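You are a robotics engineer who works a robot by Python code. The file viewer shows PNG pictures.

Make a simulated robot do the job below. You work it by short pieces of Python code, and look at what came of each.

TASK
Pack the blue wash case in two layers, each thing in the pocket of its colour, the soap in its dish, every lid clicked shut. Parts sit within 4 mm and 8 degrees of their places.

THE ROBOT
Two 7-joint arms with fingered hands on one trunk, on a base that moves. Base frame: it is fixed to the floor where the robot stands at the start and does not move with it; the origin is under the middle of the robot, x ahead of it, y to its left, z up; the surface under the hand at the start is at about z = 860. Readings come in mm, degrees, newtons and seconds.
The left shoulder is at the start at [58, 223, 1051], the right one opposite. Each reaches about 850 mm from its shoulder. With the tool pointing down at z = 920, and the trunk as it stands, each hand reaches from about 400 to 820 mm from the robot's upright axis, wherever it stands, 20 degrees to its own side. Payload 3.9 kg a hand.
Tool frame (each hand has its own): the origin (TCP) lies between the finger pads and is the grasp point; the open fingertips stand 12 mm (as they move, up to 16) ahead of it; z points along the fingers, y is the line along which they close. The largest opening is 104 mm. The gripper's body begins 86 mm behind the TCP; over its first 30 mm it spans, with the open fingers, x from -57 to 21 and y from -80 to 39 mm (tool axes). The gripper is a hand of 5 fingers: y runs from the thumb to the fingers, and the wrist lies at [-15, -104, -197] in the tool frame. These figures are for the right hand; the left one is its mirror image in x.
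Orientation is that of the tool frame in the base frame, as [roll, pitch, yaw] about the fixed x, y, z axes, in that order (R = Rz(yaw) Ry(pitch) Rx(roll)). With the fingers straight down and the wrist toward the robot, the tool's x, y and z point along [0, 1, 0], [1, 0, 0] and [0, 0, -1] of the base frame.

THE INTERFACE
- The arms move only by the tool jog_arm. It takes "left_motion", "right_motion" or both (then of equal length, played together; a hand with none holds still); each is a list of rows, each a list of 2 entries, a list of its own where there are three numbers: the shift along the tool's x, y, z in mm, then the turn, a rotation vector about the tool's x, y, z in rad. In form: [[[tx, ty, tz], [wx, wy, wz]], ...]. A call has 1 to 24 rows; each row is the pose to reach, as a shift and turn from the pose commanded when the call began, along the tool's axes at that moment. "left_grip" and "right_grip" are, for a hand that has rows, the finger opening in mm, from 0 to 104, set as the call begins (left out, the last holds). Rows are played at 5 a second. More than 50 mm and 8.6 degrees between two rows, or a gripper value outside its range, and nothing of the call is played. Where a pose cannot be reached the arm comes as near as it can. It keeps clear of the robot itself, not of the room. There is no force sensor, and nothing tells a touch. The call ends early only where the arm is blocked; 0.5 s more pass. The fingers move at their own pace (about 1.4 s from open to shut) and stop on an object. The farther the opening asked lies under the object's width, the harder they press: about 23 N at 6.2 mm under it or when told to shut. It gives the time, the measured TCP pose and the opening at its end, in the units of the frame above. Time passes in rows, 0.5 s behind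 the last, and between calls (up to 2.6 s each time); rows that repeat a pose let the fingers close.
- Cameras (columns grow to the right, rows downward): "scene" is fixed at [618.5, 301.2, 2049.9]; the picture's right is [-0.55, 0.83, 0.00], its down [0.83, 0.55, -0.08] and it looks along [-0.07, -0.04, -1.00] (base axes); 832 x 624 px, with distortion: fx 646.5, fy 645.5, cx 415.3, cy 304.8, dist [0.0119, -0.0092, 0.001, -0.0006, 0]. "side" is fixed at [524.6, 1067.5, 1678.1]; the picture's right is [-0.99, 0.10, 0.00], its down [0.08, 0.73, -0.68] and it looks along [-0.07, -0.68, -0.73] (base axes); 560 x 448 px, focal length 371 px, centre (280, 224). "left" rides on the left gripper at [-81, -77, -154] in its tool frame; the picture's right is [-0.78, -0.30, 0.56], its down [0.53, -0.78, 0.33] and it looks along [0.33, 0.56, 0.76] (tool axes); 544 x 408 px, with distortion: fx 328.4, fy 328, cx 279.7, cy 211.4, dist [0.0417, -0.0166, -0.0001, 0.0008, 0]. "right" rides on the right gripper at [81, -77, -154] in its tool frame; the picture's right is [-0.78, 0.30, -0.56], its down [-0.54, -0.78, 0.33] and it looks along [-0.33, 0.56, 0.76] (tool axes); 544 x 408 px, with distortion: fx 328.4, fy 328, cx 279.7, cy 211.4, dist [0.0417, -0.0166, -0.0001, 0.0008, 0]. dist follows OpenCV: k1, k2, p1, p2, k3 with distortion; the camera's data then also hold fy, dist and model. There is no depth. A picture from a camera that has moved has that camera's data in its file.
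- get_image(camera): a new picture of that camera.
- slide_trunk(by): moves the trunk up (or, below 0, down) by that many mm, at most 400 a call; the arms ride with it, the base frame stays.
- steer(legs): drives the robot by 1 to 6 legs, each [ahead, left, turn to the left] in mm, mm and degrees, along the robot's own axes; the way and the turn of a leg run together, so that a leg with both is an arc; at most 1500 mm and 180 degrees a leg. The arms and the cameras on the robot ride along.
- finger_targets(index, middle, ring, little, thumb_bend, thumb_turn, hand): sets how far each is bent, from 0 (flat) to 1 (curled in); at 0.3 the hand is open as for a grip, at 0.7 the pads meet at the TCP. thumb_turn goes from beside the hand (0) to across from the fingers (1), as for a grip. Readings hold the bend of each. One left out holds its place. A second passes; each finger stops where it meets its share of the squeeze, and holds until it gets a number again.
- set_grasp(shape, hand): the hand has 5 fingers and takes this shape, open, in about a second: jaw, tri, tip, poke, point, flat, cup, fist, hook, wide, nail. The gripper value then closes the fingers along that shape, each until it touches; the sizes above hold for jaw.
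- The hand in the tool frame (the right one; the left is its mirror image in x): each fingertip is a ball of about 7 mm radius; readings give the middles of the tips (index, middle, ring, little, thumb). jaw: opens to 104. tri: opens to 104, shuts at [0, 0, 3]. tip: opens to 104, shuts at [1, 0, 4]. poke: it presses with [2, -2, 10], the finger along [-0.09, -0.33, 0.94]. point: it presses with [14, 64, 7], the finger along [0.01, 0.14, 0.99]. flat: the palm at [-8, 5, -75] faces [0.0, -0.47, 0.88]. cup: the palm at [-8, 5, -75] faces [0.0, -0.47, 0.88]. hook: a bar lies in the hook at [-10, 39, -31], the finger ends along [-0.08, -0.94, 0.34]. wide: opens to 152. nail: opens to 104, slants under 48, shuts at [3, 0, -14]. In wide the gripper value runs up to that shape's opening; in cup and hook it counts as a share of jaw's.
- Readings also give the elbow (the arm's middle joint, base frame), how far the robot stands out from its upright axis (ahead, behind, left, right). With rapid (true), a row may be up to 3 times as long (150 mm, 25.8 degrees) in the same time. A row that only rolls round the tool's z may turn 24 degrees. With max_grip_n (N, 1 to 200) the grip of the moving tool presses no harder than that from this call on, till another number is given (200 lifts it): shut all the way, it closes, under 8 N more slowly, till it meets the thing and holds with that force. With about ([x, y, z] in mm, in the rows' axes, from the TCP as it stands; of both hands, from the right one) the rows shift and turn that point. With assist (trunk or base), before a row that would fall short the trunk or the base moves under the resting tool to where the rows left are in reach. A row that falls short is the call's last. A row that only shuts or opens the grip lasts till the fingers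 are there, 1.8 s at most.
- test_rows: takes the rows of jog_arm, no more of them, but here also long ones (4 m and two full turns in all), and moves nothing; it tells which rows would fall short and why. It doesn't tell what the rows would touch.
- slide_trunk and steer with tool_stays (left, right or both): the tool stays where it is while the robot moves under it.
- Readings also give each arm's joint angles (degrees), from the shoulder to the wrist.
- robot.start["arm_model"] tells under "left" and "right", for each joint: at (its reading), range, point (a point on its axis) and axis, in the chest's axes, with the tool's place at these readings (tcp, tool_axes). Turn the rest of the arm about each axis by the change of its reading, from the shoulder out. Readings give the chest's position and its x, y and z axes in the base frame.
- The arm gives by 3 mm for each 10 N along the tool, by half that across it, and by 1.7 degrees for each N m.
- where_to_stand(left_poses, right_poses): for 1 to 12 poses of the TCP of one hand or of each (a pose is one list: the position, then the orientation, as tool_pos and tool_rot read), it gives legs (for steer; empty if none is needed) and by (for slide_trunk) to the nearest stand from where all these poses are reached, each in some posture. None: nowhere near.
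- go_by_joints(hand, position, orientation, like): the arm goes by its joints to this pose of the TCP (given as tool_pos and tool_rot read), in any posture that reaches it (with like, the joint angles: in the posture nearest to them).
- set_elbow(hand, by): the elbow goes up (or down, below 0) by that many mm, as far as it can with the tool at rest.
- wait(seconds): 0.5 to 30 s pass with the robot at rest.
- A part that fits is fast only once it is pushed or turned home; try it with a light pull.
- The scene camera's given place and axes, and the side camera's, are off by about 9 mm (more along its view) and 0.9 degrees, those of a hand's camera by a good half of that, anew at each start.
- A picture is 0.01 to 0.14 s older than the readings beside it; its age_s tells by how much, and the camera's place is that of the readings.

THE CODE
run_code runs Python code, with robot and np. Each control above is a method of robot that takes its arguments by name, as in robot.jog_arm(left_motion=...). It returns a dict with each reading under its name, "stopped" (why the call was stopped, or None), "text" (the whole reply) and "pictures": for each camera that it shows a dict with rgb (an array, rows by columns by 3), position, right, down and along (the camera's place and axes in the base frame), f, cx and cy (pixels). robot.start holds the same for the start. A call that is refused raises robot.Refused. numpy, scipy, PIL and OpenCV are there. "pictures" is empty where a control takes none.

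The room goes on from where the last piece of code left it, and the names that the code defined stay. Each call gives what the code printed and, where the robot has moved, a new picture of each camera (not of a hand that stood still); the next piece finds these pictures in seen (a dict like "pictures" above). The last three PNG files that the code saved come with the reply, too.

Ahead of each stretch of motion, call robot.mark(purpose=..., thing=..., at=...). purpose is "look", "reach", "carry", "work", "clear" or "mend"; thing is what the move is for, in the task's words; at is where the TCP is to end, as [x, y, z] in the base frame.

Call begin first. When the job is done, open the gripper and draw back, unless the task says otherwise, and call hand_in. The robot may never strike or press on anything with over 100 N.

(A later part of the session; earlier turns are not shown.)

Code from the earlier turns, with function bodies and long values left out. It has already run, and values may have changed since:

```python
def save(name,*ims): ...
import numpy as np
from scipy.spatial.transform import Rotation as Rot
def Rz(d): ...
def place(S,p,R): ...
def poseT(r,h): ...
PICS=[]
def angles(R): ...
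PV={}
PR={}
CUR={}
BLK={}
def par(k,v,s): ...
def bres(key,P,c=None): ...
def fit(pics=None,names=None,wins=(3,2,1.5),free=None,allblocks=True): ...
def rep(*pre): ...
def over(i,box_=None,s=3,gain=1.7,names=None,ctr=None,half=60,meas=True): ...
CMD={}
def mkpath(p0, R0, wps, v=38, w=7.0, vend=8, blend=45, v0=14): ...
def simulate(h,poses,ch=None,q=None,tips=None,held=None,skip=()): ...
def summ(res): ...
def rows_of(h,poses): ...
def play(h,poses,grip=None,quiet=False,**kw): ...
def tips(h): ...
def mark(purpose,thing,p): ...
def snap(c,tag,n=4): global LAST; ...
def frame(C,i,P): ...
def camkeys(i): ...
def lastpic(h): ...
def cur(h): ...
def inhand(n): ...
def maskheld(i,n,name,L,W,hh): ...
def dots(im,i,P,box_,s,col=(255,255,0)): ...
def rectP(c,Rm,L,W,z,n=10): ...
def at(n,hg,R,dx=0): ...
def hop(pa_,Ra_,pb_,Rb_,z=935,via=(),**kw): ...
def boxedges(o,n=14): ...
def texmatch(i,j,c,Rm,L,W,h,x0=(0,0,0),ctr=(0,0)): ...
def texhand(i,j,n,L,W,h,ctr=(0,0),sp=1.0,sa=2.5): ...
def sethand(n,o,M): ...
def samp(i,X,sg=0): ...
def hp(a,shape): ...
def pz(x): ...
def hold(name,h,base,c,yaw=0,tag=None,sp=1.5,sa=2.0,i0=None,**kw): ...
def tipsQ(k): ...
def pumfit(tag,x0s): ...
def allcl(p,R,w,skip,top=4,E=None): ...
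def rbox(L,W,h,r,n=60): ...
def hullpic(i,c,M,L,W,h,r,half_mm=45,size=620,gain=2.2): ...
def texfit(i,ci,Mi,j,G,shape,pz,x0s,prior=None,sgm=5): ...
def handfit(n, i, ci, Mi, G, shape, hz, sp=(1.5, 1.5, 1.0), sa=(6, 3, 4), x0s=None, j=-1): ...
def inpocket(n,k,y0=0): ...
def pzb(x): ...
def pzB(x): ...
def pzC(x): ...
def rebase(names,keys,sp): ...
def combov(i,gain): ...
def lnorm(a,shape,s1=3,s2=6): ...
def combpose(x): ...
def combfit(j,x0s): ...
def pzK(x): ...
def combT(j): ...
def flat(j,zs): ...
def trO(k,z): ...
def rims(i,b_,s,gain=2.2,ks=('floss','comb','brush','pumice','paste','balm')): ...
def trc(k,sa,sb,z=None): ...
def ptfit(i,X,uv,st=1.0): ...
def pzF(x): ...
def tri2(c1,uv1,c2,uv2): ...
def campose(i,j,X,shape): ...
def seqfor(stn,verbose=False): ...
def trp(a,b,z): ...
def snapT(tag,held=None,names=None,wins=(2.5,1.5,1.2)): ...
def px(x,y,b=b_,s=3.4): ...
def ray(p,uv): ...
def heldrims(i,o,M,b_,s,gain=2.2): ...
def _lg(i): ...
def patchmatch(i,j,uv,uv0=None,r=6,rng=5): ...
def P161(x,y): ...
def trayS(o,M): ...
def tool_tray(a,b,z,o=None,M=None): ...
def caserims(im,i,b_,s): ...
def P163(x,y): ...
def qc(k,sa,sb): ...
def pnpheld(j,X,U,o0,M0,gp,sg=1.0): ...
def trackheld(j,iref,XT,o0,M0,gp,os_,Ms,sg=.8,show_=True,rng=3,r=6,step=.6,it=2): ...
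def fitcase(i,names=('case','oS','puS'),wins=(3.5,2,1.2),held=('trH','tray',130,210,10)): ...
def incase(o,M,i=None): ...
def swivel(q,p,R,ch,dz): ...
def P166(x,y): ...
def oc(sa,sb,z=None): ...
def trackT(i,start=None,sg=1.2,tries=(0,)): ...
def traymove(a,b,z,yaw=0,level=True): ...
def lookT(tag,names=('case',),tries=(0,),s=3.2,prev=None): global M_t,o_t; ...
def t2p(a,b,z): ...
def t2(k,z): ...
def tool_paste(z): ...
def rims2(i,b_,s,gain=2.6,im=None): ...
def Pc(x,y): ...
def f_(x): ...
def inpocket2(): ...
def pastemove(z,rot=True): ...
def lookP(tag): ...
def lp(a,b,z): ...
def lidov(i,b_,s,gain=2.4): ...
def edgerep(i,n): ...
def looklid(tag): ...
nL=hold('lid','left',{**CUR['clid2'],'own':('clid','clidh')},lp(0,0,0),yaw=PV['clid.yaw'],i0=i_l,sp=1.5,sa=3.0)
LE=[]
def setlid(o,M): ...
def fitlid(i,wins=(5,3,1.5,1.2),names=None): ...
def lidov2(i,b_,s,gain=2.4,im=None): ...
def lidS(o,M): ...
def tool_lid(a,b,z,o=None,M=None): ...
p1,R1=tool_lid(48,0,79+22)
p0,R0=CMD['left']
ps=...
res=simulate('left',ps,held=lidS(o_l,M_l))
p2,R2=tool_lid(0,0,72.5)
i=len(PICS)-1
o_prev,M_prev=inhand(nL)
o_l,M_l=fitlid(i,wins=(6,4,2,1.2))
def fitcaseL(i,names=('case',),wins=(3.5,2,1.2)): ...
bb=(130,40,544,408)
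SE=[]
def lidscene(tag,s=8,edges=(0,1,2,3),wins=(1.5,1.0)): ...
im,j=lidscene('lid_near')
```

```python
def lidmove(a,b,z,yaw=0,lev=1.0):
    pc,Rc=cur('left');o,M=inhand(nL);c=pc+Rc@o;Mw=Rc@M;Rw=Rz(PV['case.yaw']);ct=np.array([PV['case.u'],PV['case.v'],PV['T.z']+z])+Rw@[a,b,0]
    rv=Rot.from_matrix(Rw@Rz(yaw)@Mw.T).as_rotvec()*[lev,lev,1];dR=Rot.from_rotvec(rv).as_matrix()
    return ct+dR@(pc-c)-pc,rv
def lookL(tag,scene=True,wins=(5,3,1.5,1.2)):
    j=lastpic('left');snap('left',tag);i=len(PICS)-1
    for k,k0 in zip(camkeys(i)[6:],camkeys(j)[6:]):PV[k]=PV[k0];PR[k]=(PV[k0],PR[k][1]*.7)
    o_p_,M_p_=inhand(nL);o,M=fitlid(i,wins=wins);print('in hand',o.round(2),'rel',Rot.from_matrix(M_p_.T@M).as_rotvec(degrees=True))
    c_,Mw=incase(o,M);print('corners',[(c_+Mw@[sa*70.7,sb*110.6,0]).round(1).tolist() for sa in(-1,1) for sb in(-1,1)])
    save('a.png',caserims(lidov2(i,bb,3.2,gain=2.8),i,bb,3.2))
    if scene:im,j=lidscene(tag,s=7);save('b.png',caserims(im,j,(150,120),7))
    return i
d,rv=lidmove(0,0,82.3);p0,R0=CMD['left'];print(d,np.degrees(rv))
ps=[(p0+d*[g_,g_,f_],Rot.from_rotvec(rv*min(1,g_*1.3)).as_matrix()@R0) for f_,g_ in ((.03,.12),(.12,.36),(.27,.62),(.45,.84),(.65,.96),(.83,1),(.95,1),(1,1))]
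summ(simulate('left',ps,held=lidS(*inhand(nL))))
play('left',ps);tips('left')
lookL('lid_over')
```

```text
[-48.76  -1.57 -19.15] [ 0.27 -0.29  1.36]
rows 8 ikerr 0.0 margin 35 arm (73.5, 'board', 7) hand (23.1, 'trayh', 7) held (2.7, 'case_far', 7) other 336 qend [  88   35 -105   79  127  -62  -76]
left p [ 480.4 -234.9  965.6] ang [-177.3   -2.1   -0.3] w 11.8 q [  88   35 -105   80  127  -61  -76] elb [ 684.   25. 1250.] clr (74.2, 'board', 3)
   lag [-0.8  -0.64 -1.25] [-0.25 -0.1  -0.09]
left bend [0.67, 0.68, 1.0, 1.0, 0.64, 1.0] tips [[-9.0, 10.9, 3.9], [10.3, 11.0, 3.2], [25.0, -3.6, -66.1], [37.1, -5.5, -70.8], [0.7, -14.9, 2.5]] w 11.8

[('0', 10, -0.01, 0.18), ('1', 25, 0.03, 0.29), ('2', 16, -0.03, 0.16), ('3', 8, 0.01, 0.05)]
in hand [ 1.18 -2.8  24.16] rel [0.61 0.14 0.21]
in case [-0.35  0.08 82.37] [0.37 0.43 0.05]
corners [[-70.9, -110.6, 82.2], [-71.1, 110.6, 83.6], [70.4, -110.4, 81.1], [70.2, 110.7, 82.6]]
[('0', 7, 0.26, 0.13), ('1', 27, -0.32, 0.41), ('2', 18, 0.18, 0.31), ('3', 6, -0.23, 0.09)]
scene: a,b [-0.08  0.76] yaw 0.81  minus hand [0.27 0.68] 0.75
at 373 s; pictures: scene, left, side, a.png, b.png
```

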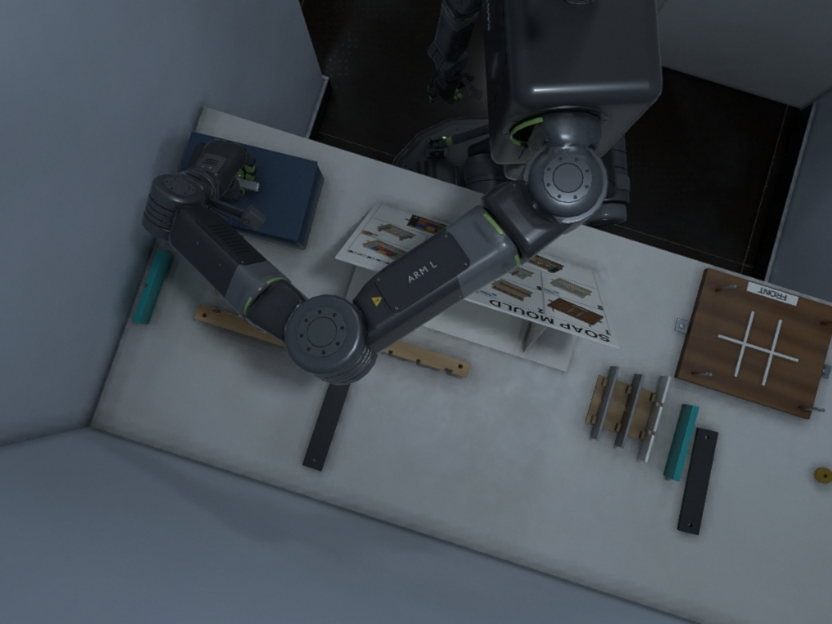

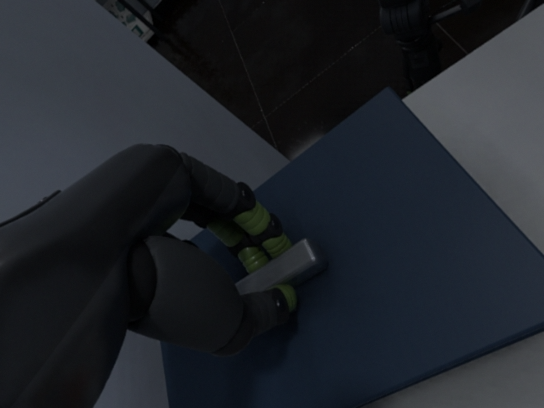

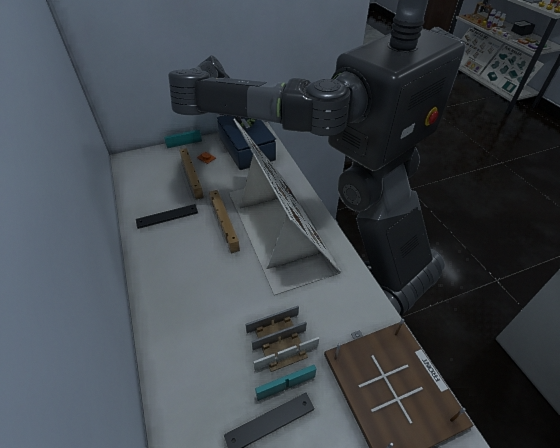

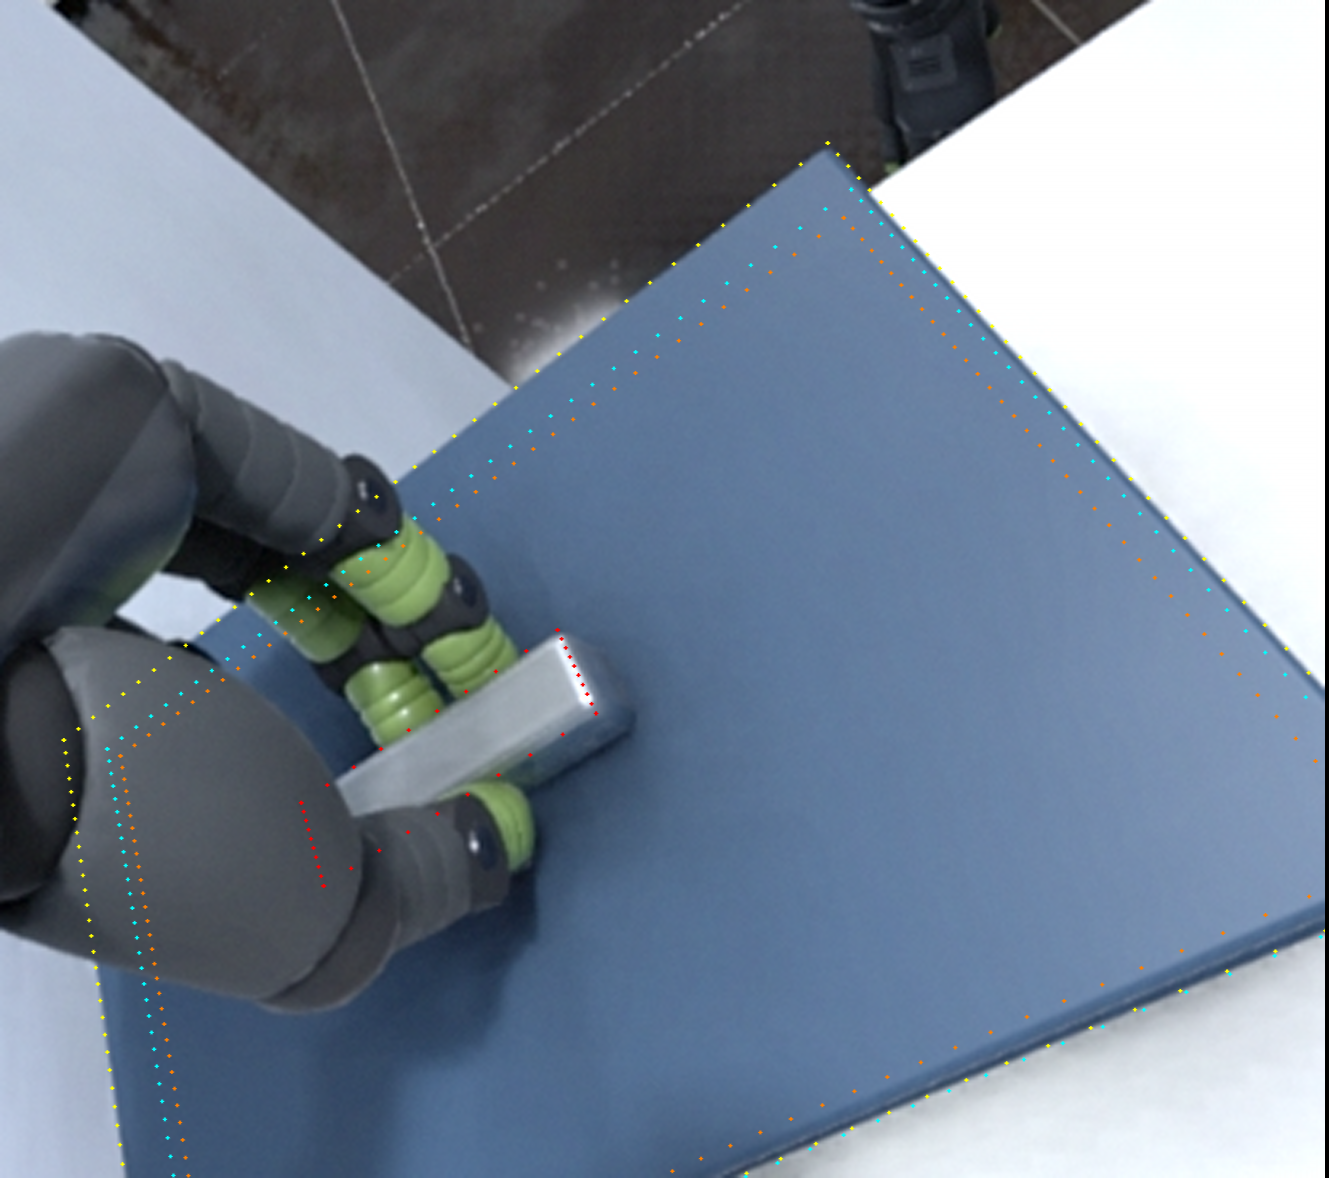

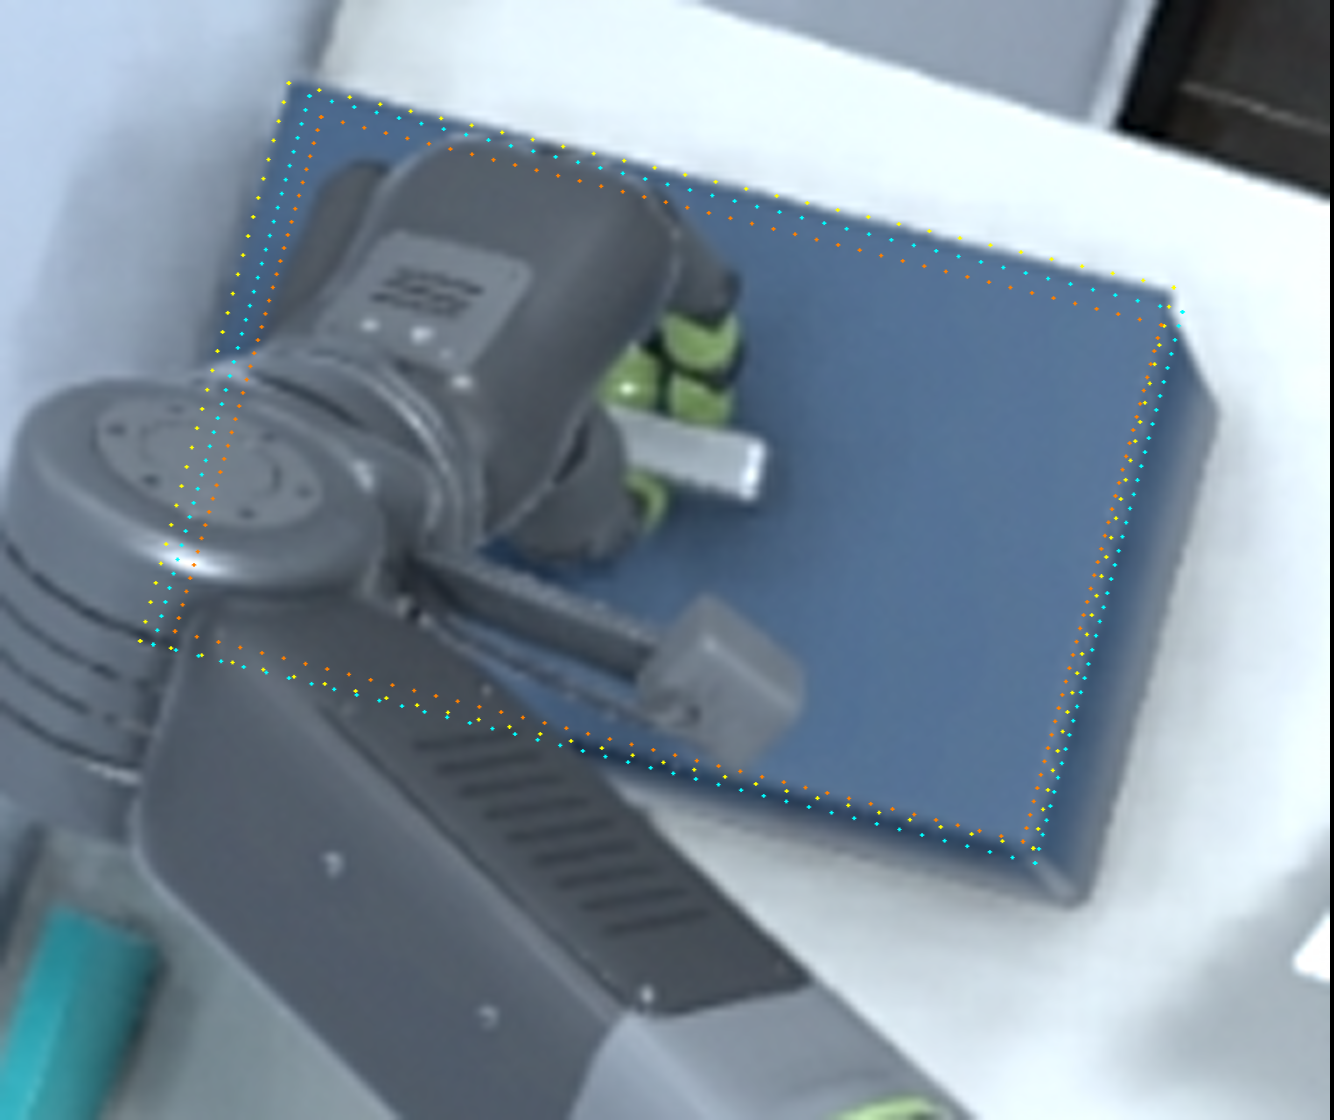

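```python
i=191
print([ (k,PICS[k]['tag'],PICS[k]['cam']) for k in range(187,len(PICS))])
o_a,M_a=inhand(nL)
b4=(420,325,544,408)
save('a.png',over(189,b4,7.5,gain=3.4,names=[]),caserims(lidov2(i,b4,7.5,gain=3.4),i,b4,7.5))
setlid(o_l,M_l)
for k in CUR[nL]['fr'][3:6]:PR[k]=(PV[k],.5)
o_b,M_b=fitlid(i,wins=(3,1.5,1.2),names=LE[1:]);incase(o_b,M_b);print(o_l,o_a,o_b)
im,j=lidscene('lid_over2',edges=(2,3),s=7);B=BLK[(j,'lidS2')];print(np.c_[B['s'],bres((j,'lidS2'),PV)].T.round(2))
save('b.png',im)
```

```text
[(187, 'lid_gripped', 'left'), (188, 'lid_lifted', 'left'), (189, 'lid_near_case', 'left'), (190, 'lid_near', 'scene'), (191, 'lid_over', 'left'), (192, 'lid_over', 'scene')]

[('1', 25, -0.02, 0.13), ('2', 17, 0.01, 0.14), ('3', 7, -0.01, 0.06)]
in case [-1.25  0.26 81.73] [-0.06  0.24  0.25]
[ 0.99 -1.78 24.89] [ 1.18 -2.8  24.16] [ 1.01 -1.87 24.77]
[('2', 19, 0.0, 0.07), ('3', 6, -0.0, 0.05)]
scene: a,b [-0.4  -0.13] yaw 0.26  minus hand [ 0.85 -0.39] 0.01
[[ 2.02  2.05  2.08  2.12  2.15  2.18  2.22  2.25  2.28  2.32  2.35  2.38  2.42  2.45  2.48  2.52  2.55  2.95  2.98]
 [-0.14 -0.02  0.07 -0.03 -0.08 -0.06  0.07  0.1  -0.01 -0.05  0.03  0.1   0.07 -0.   -0.02  0.03  0.06 -0.08 -0.04]]
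at 373 s; pictures: a.png, b.png
```

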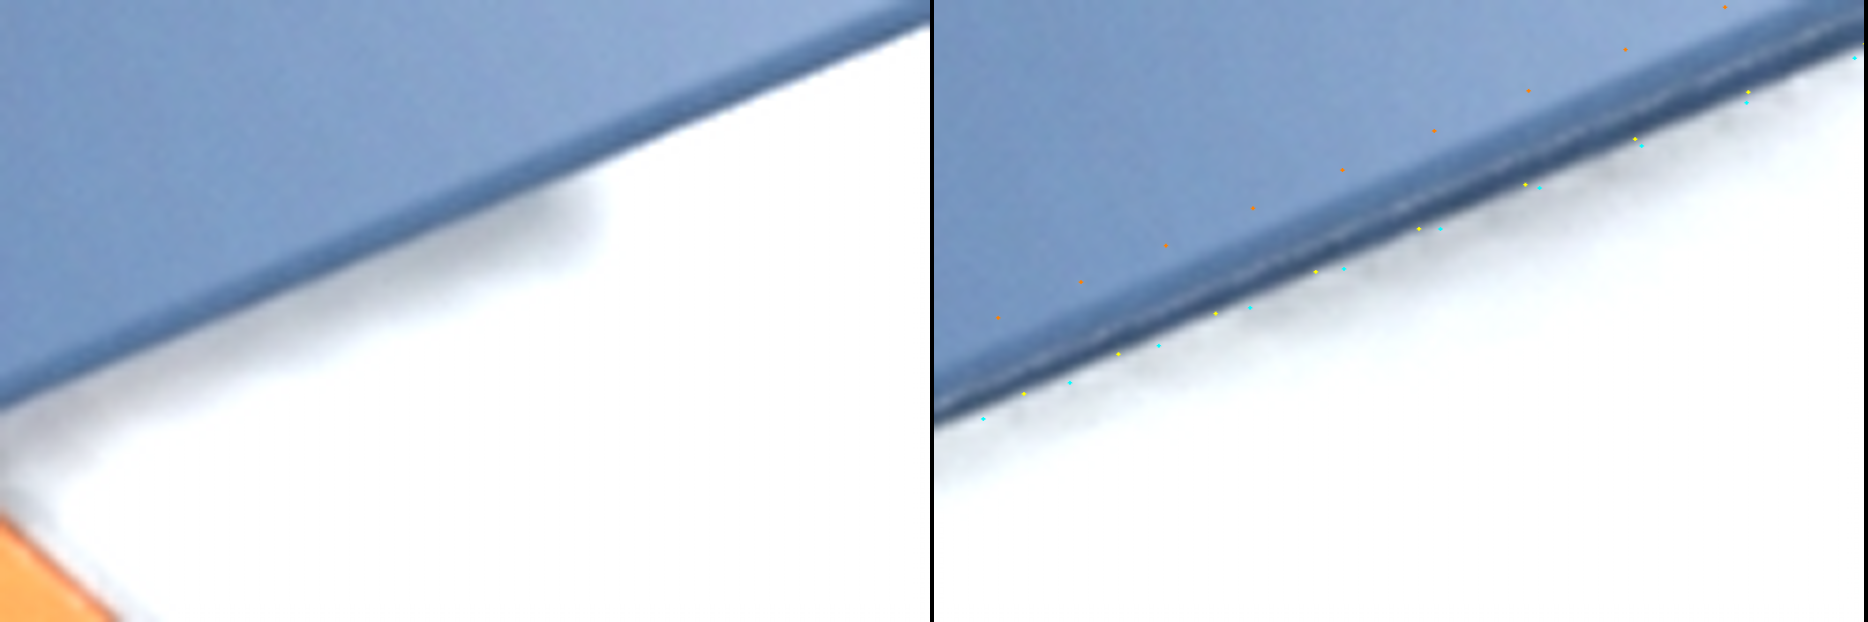

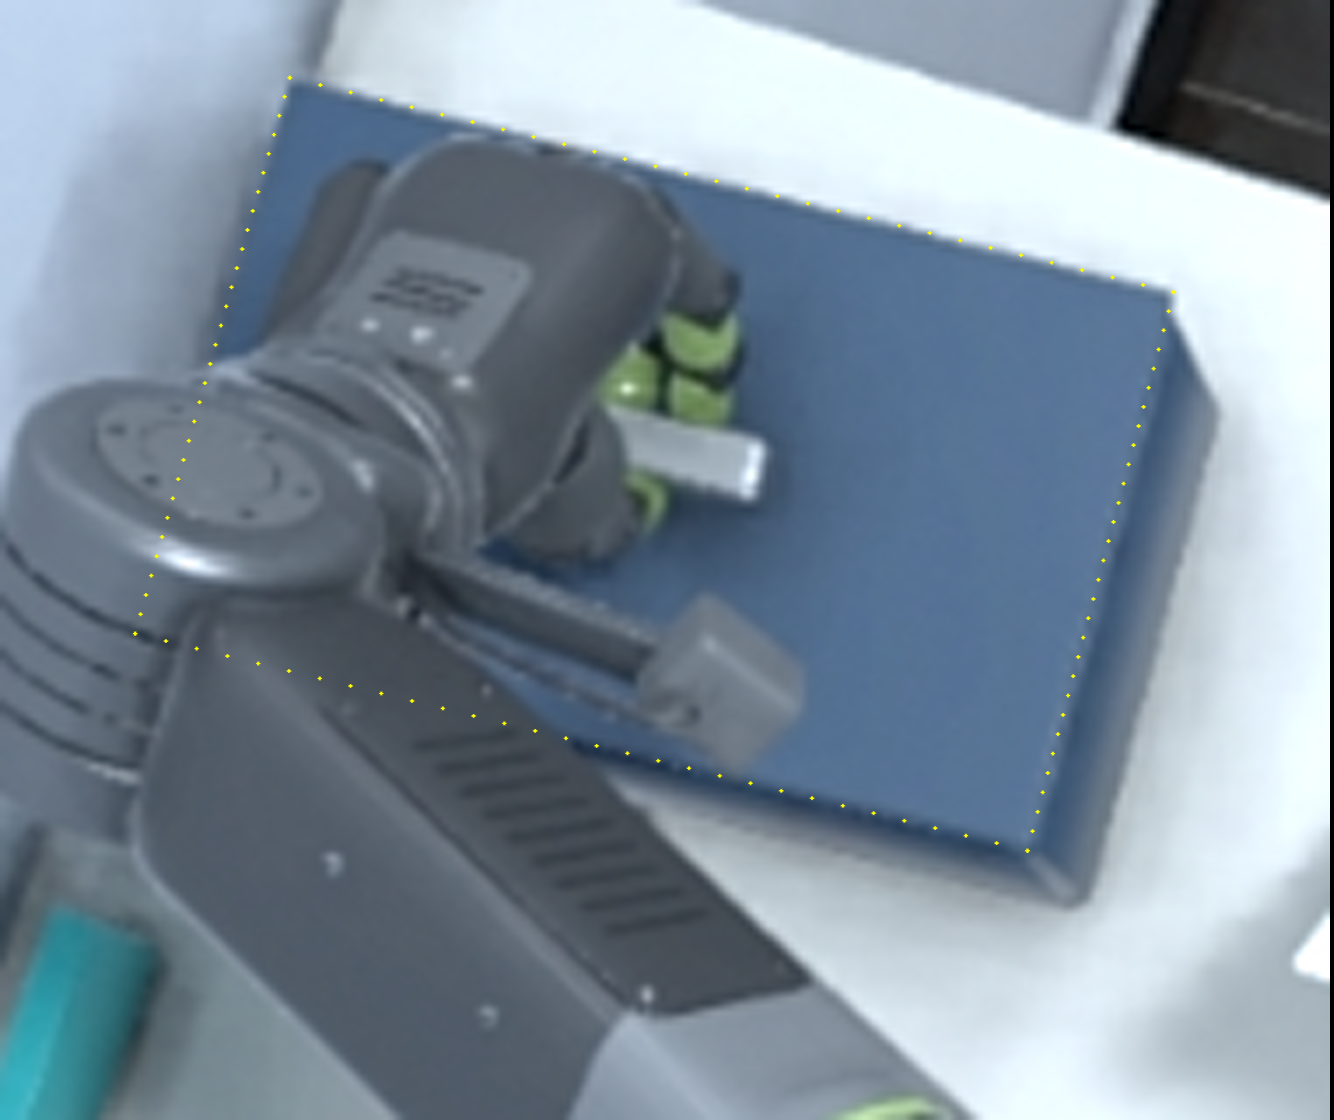

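```python
def lookL(tag,wins=(4,2,1.2),s=7):
    j=lastpic('left');snap('left',tag);i=len(PICS)-1
    for k,k0 in zip(camkeys(i)[6:],camkeys(j)[6:]):PV[k]=PV[k0];PR[k]=(PV[k0],PR[k][1]*.7)
    o_p_,M_p_=inhand(nL);setlid(o_p_,M_p_)
    for k in CUR[nL]['fr'][3:6]:PR[k]=(PV[k],1.0)
    o,M=fitlid(i,wins=wins,names=LE[1:]);print('in hand',o.round(2),'rel',Rot.from_matrix(M_p_.T@M).as_rotvec(degrees=True))
    c_,Mw=incase(o,M);print('corners',[(c_+Mw@[sa*70.7,sb*110.6,0]).round(1).tolist() for sa in(-1,1) for sb in(-1,1)])
    save('a.png',lidov2(i,bb,2.6,gain=2.8),over(i,b4,7,gain=3.4,names=[]))
    im,j=lidscene(tag,s=s,edges=(2,3));snap('side',tag,10);save('b.png',im,over(len(PICS)-1,(210,105,285,175),10,gain=2.6,names=[]))
    return i
d,rv=lidmove(-0.4,0.2,76.3,lev=.5);p0,R0=CMD['left'];print(d,np.degrees(rv))
play('left',[(p0+d*[g_,g_,f_],Rot.from_rotvec(rv*g_).as_matrix()@R0) for f_,g_ in ((.2,1),(.5,1),(.8,1),(1,1))]);tips('left')
lookL('lid_in')
```

```text
[ 0.81 -0.01 -5.43] [ 0.04 -0.12 -0.25]
left p [ 481.8 -235.4  960.4] ang [-177.3   -2.6   -0.5] w 11.8 q [  88   34 -105   80  126  -61  -76] elb [ 683.   23. 1246.] clr (73.2, 'board', 3)
   lag [-0.19 -1.13 -1.02] [-0.06 -0.47  0.15]
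left bend [0.67, 0.68, 1.0, 1.0, 0.64, 1.0] tips [[-9.0, 10.9, 3.9], [10.3, 11.0, 3.2], [25.0, -3.6, -66.1], [37.1, -5.5, -70.8], [0.7, -14.9, 2.5]] w 11.8

[('1', 25, -0.01, 0.09), ('2', 17, -0.0, 0.11), ('3', 7, -0.0, 0.04)]
in hand [ 1.02 -1.81 24.63] rel [0.16 0.18 0.02]
in case [ 0.65 -0.62 77.43] [0.27 0.09 0.29]
corners [[-69.5, -111.6, 77.0], [-70.6, 109.6, 78.1], [71.9, -110.9, 76.8], [70.8, 110.3, 77.8]]
[('2', 20, 0.0, 0.05), ('3', 4, -0.0, 0.11)]
scene: a,b [ 0.69 -0.12] yaw 0.18  minus hand [0.04 0.5 ] -0.11
at 374 s; pictures: scene, left, side, a.png
```

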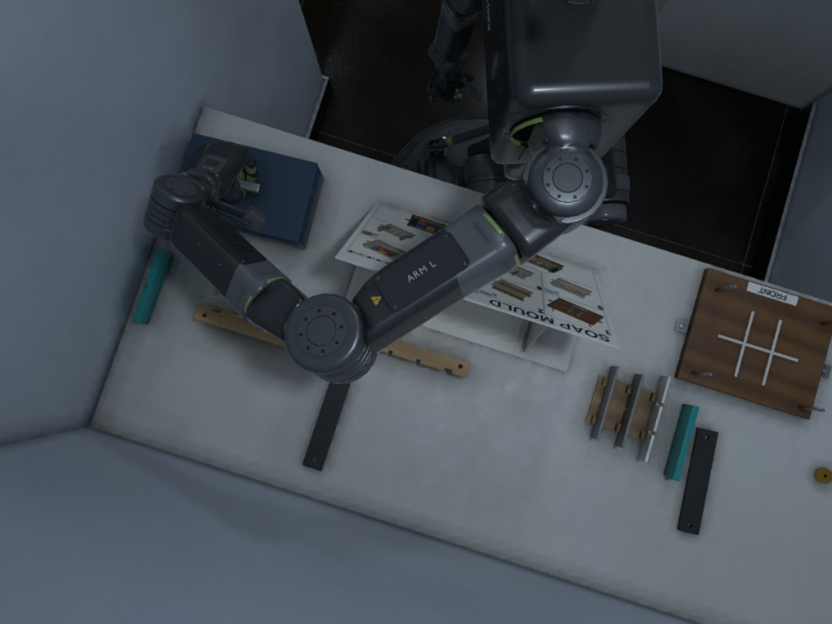

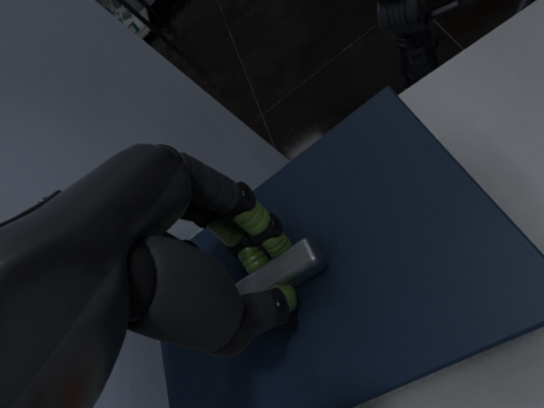

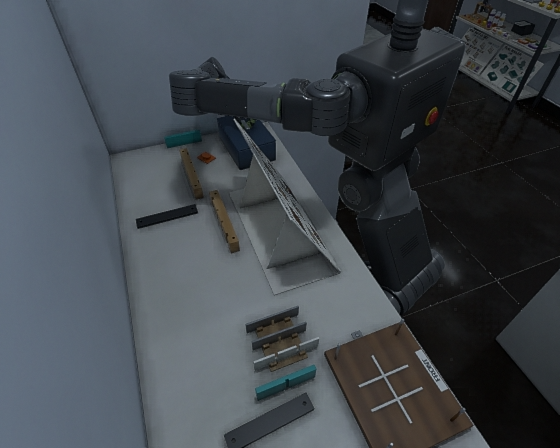

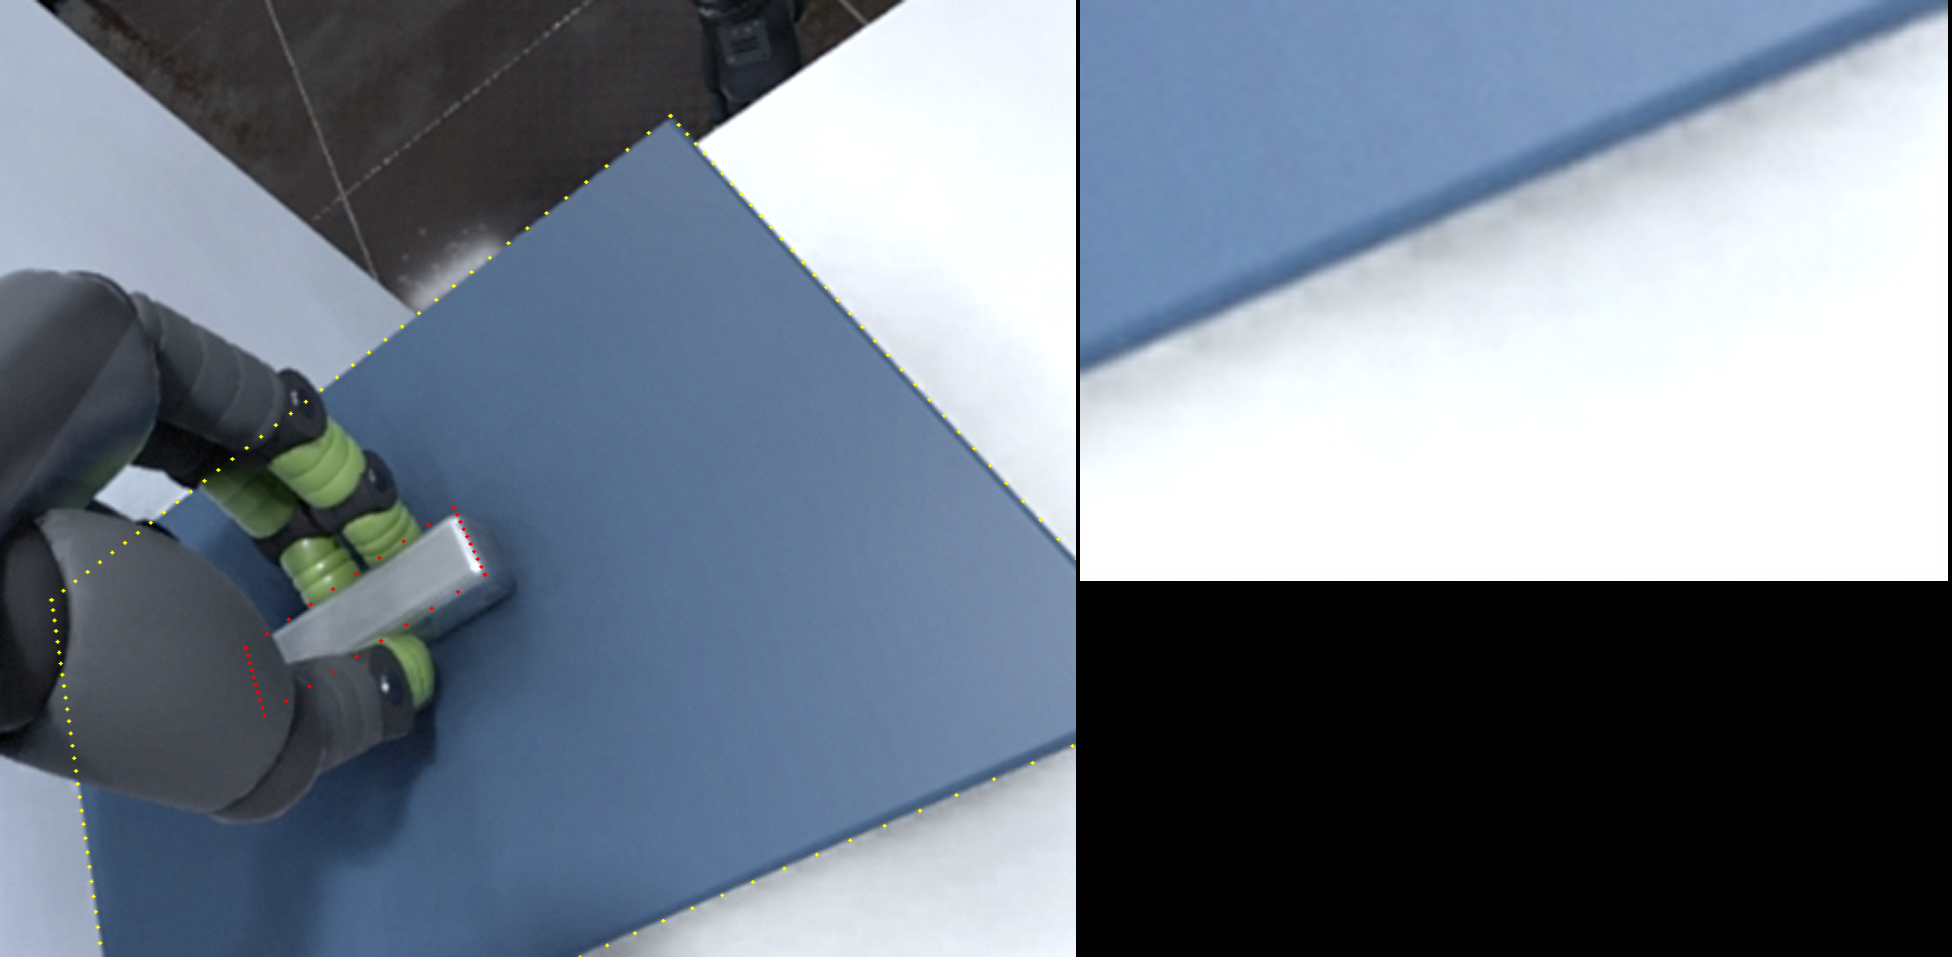

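```python
def lookL(tag,wins=(4,2,1.2),s=5.5):
    j=lastpic('left');snap('left',tag);i=len(PICS)-1
    for k,k0 in zip(camkeys(i)[6:],camkeys(j)[6:]):PV[k]=PV[k0];PR[k]=(PV[k0],PR[k][1]*.7)
    o_p_,M_p_=inhand(nL);setlid(o_p_,M_p_)
    for k in CUR[nL]['fr'][3:6]:PR[k]=(PV[k],1.0)
    o,M=fitlid(i,wins=wins,names=LE[1:]);print('in hand',o.round(2),'rel',Rot.from_matrix(M_p_.T@M).as_rotvec(degrees=True))
    c_,Mw=incase(o,M);print('corners',[(c_+Mw@[sa*70.7,sb*110.6,0]).round(1).tolist() for sa in(-1,1) for sb in(-1,1)])
    print('cmd z',round(CMD['left'][0][2],2),'pic-read z',round(poseT(PICS[i]['read'],'left')[0][2],2))
    im,j=lidscene(tag,s=s,edges=(2,3));snap('side',tag,10);save('a.png',im,over(len(PICS)-1,(210,105,285,175),11,gain=2.6,names=[]))
    return i
p0,R0=CMD['left'];d=Rz(PV['case.yaw'])@np.array([-0.6,0.3,-4.5])
mark('work','case lid',p0+d)
play('left',[(p0+d*[g_,g_,f_],R0) for f_,g_ in ((.35,1),(.7,1),(1,1))]);tips('left')
lookL('lid_down1')
```

```text
left p [ 481.9 -232.4  958.2] ang [-177.2   -2.6   -0.4] w 12.0 q [  88   34 -105   80  126  -61  -76] elb [ 681.   25. 1245.] clr (72.9, 'board', 3)
   lag [0.55 1.58 1.28] [-0.16 -0.48  0.25]
left bend [0.68, 0.68, 1.0, 1.0, 0.64, 1.0] tips [[-8.9, 11.1, 2.9], [9.9, 10.3, 3.4], [25.0, -3.6, -66.1], [37.1, -5.5, -70.8], [0.7, -14.9, 2.5]] w 12.0

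[('1', 25, -0.01, 0.09), ('2', 16, 0.0, 0.11), ('3', 8, -0.01, 0.06)]
in hand [ 1.15 -1.97 24.13] rel [-0.03 -0.12 -0.  ]
in case [ 0.45  1.19 76.48] [ 0.16 -0.08  0.29]
corners [[-69.7, -109.8, 76.1], [-70.8, 111.4, 76.7], [71.7, -109.0, 76.3], [70.6, 112.1, 76.9]]
cmd z 956.92 pic-read z 960.1
[('2', 20, -0.0, 0.07), ('3', 7, 0.01, 0.4)]
scene: a,b [0.3  1.74] yaw 0.37  minus hand [-0.16  0.55] 0.08
at 375 s; pictures: scene, side, a.png
```

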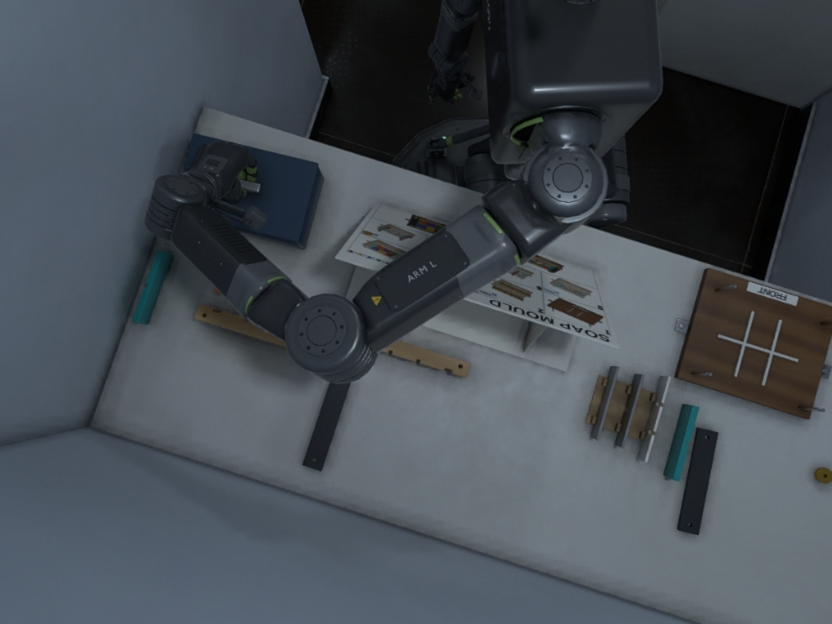

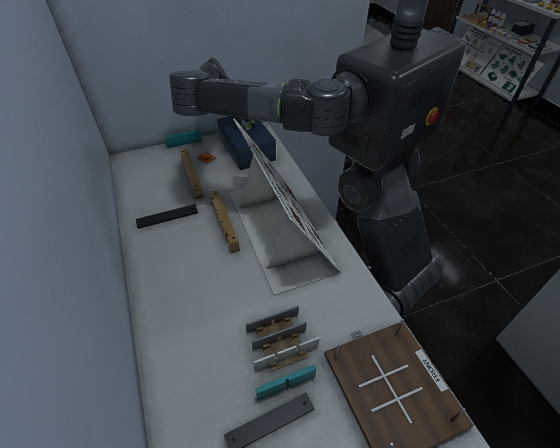

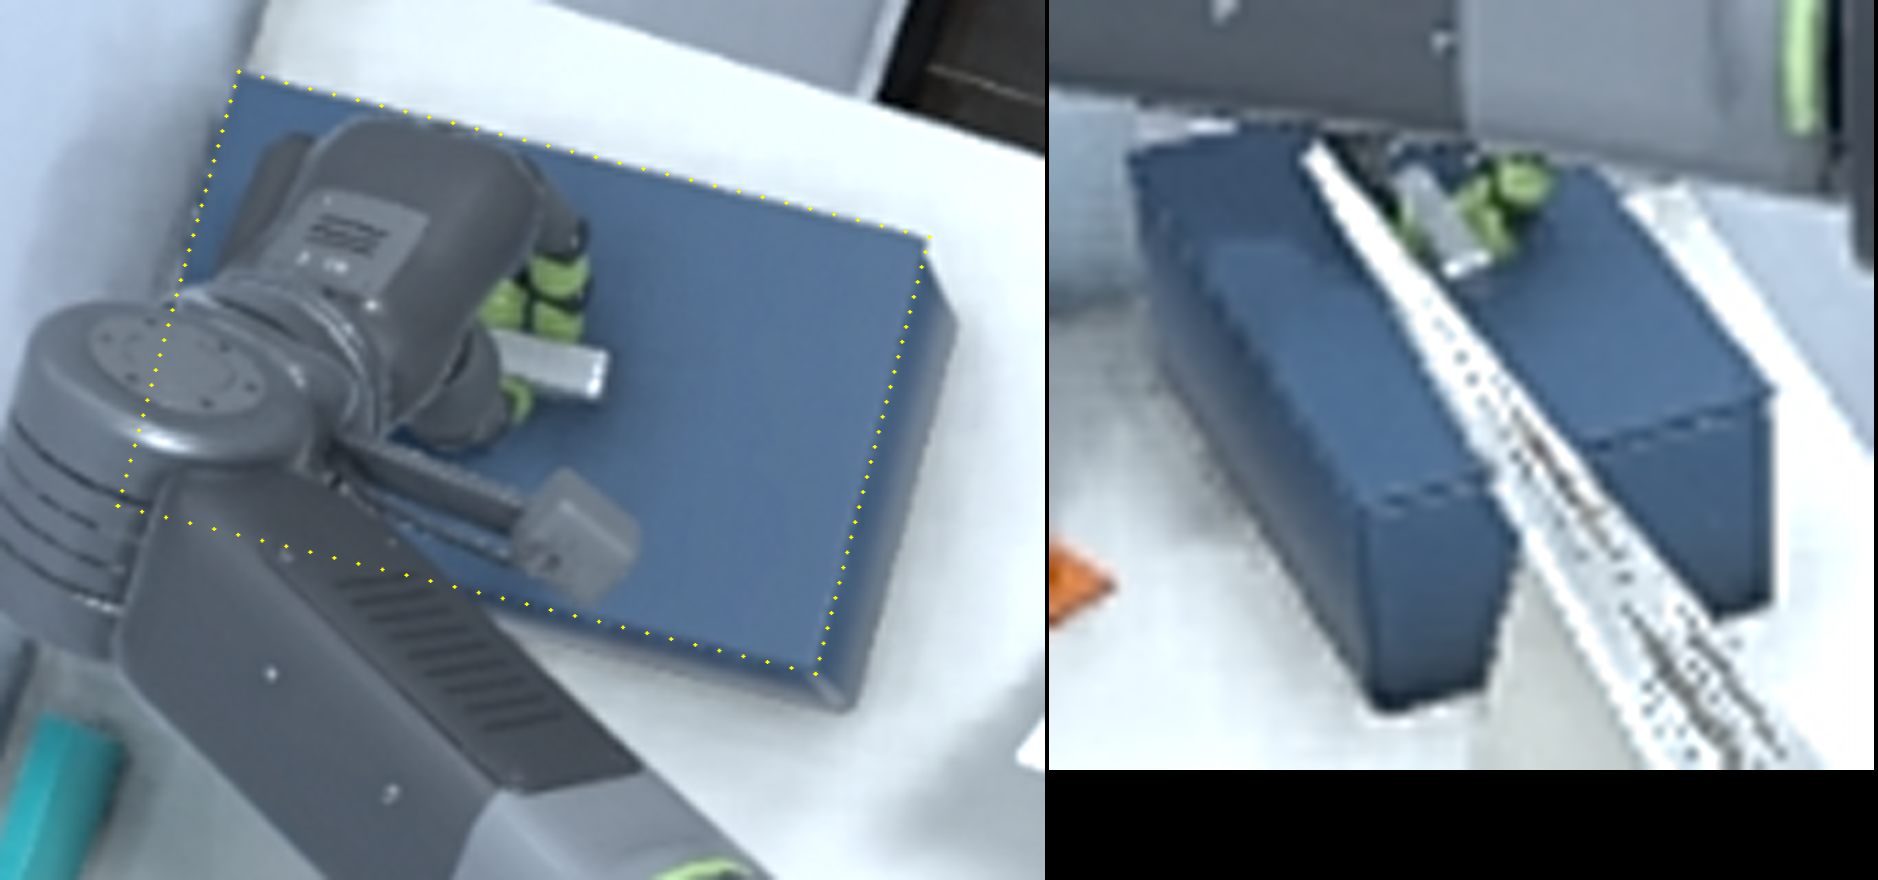

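```python
i_pre=[lastpic('left'),lastpic('scene') if False else len(PICS)-2,len(PICS)-1];print(i_pre)
pP0,RP0=CMD['left'];d=Rz(PV['case.yaw'])@np.array([-0.4,-1.3,-8.5])
mark('work','case lid',pP0+[0,0,-2])
play('left',[(pP0+d*[g_,g_,f_],RP0) for f_,g_ in ((.3,.6),(.6,1),(.85,1),(1,1),(1,1))]);tips('left')
lookL('lid_press1')
```

```text
[197, 198, 199]
left p [ 481.3 -235.4  958.4] ang [-177.2   -2.3   -0.1] w 13.5 q [  87   34 -105   79  126  -61  -76] elb [ 685.   27. 1246.] clr (70.2, 'board', 3)
   lag [ 0.24 -0.04  9.98] [-0.47 -0.19  0.25]
left bend [0.69, 0.69, 1.0, 1.0, 0.63, 1.0] tips [[-8.6, 10.8, 3.3], [8.6, 10.1, 3.0], [25.0, -3.6, -66.1], [37.1, -5.5, -70.8], [0.1, -16.2, 2.2]] w 13.5

[('1', 25, -0.02, 0.08), ('2', 16, 0.01, 0.12), ('3', 7, -0.02, 0.06)]
in hand [ 0.68 -2.7  23.1 ] rel [ 0.18 -0.2  -0.02]
in case [-1.13  1.01 75.31] [ 0.08 -0.11  0.27]
corners [[-71.3, -109.9, 75.0], [-72.4, 111.3, 75.3], [70.1, -109.3, 75.3], [69.0, 111.9, 75.6]]
cmd z 948.42 pic-read z 957.88
[('2', 19, 0.0, 0.05), ('3', 4, 0.09, 0.34)]
scene: a,b [-0.34  0.26] yaw 0.34  minus hand [ 0.79 -0.75] 0.07
at 376 s; pictures: scene, side, a.png
```

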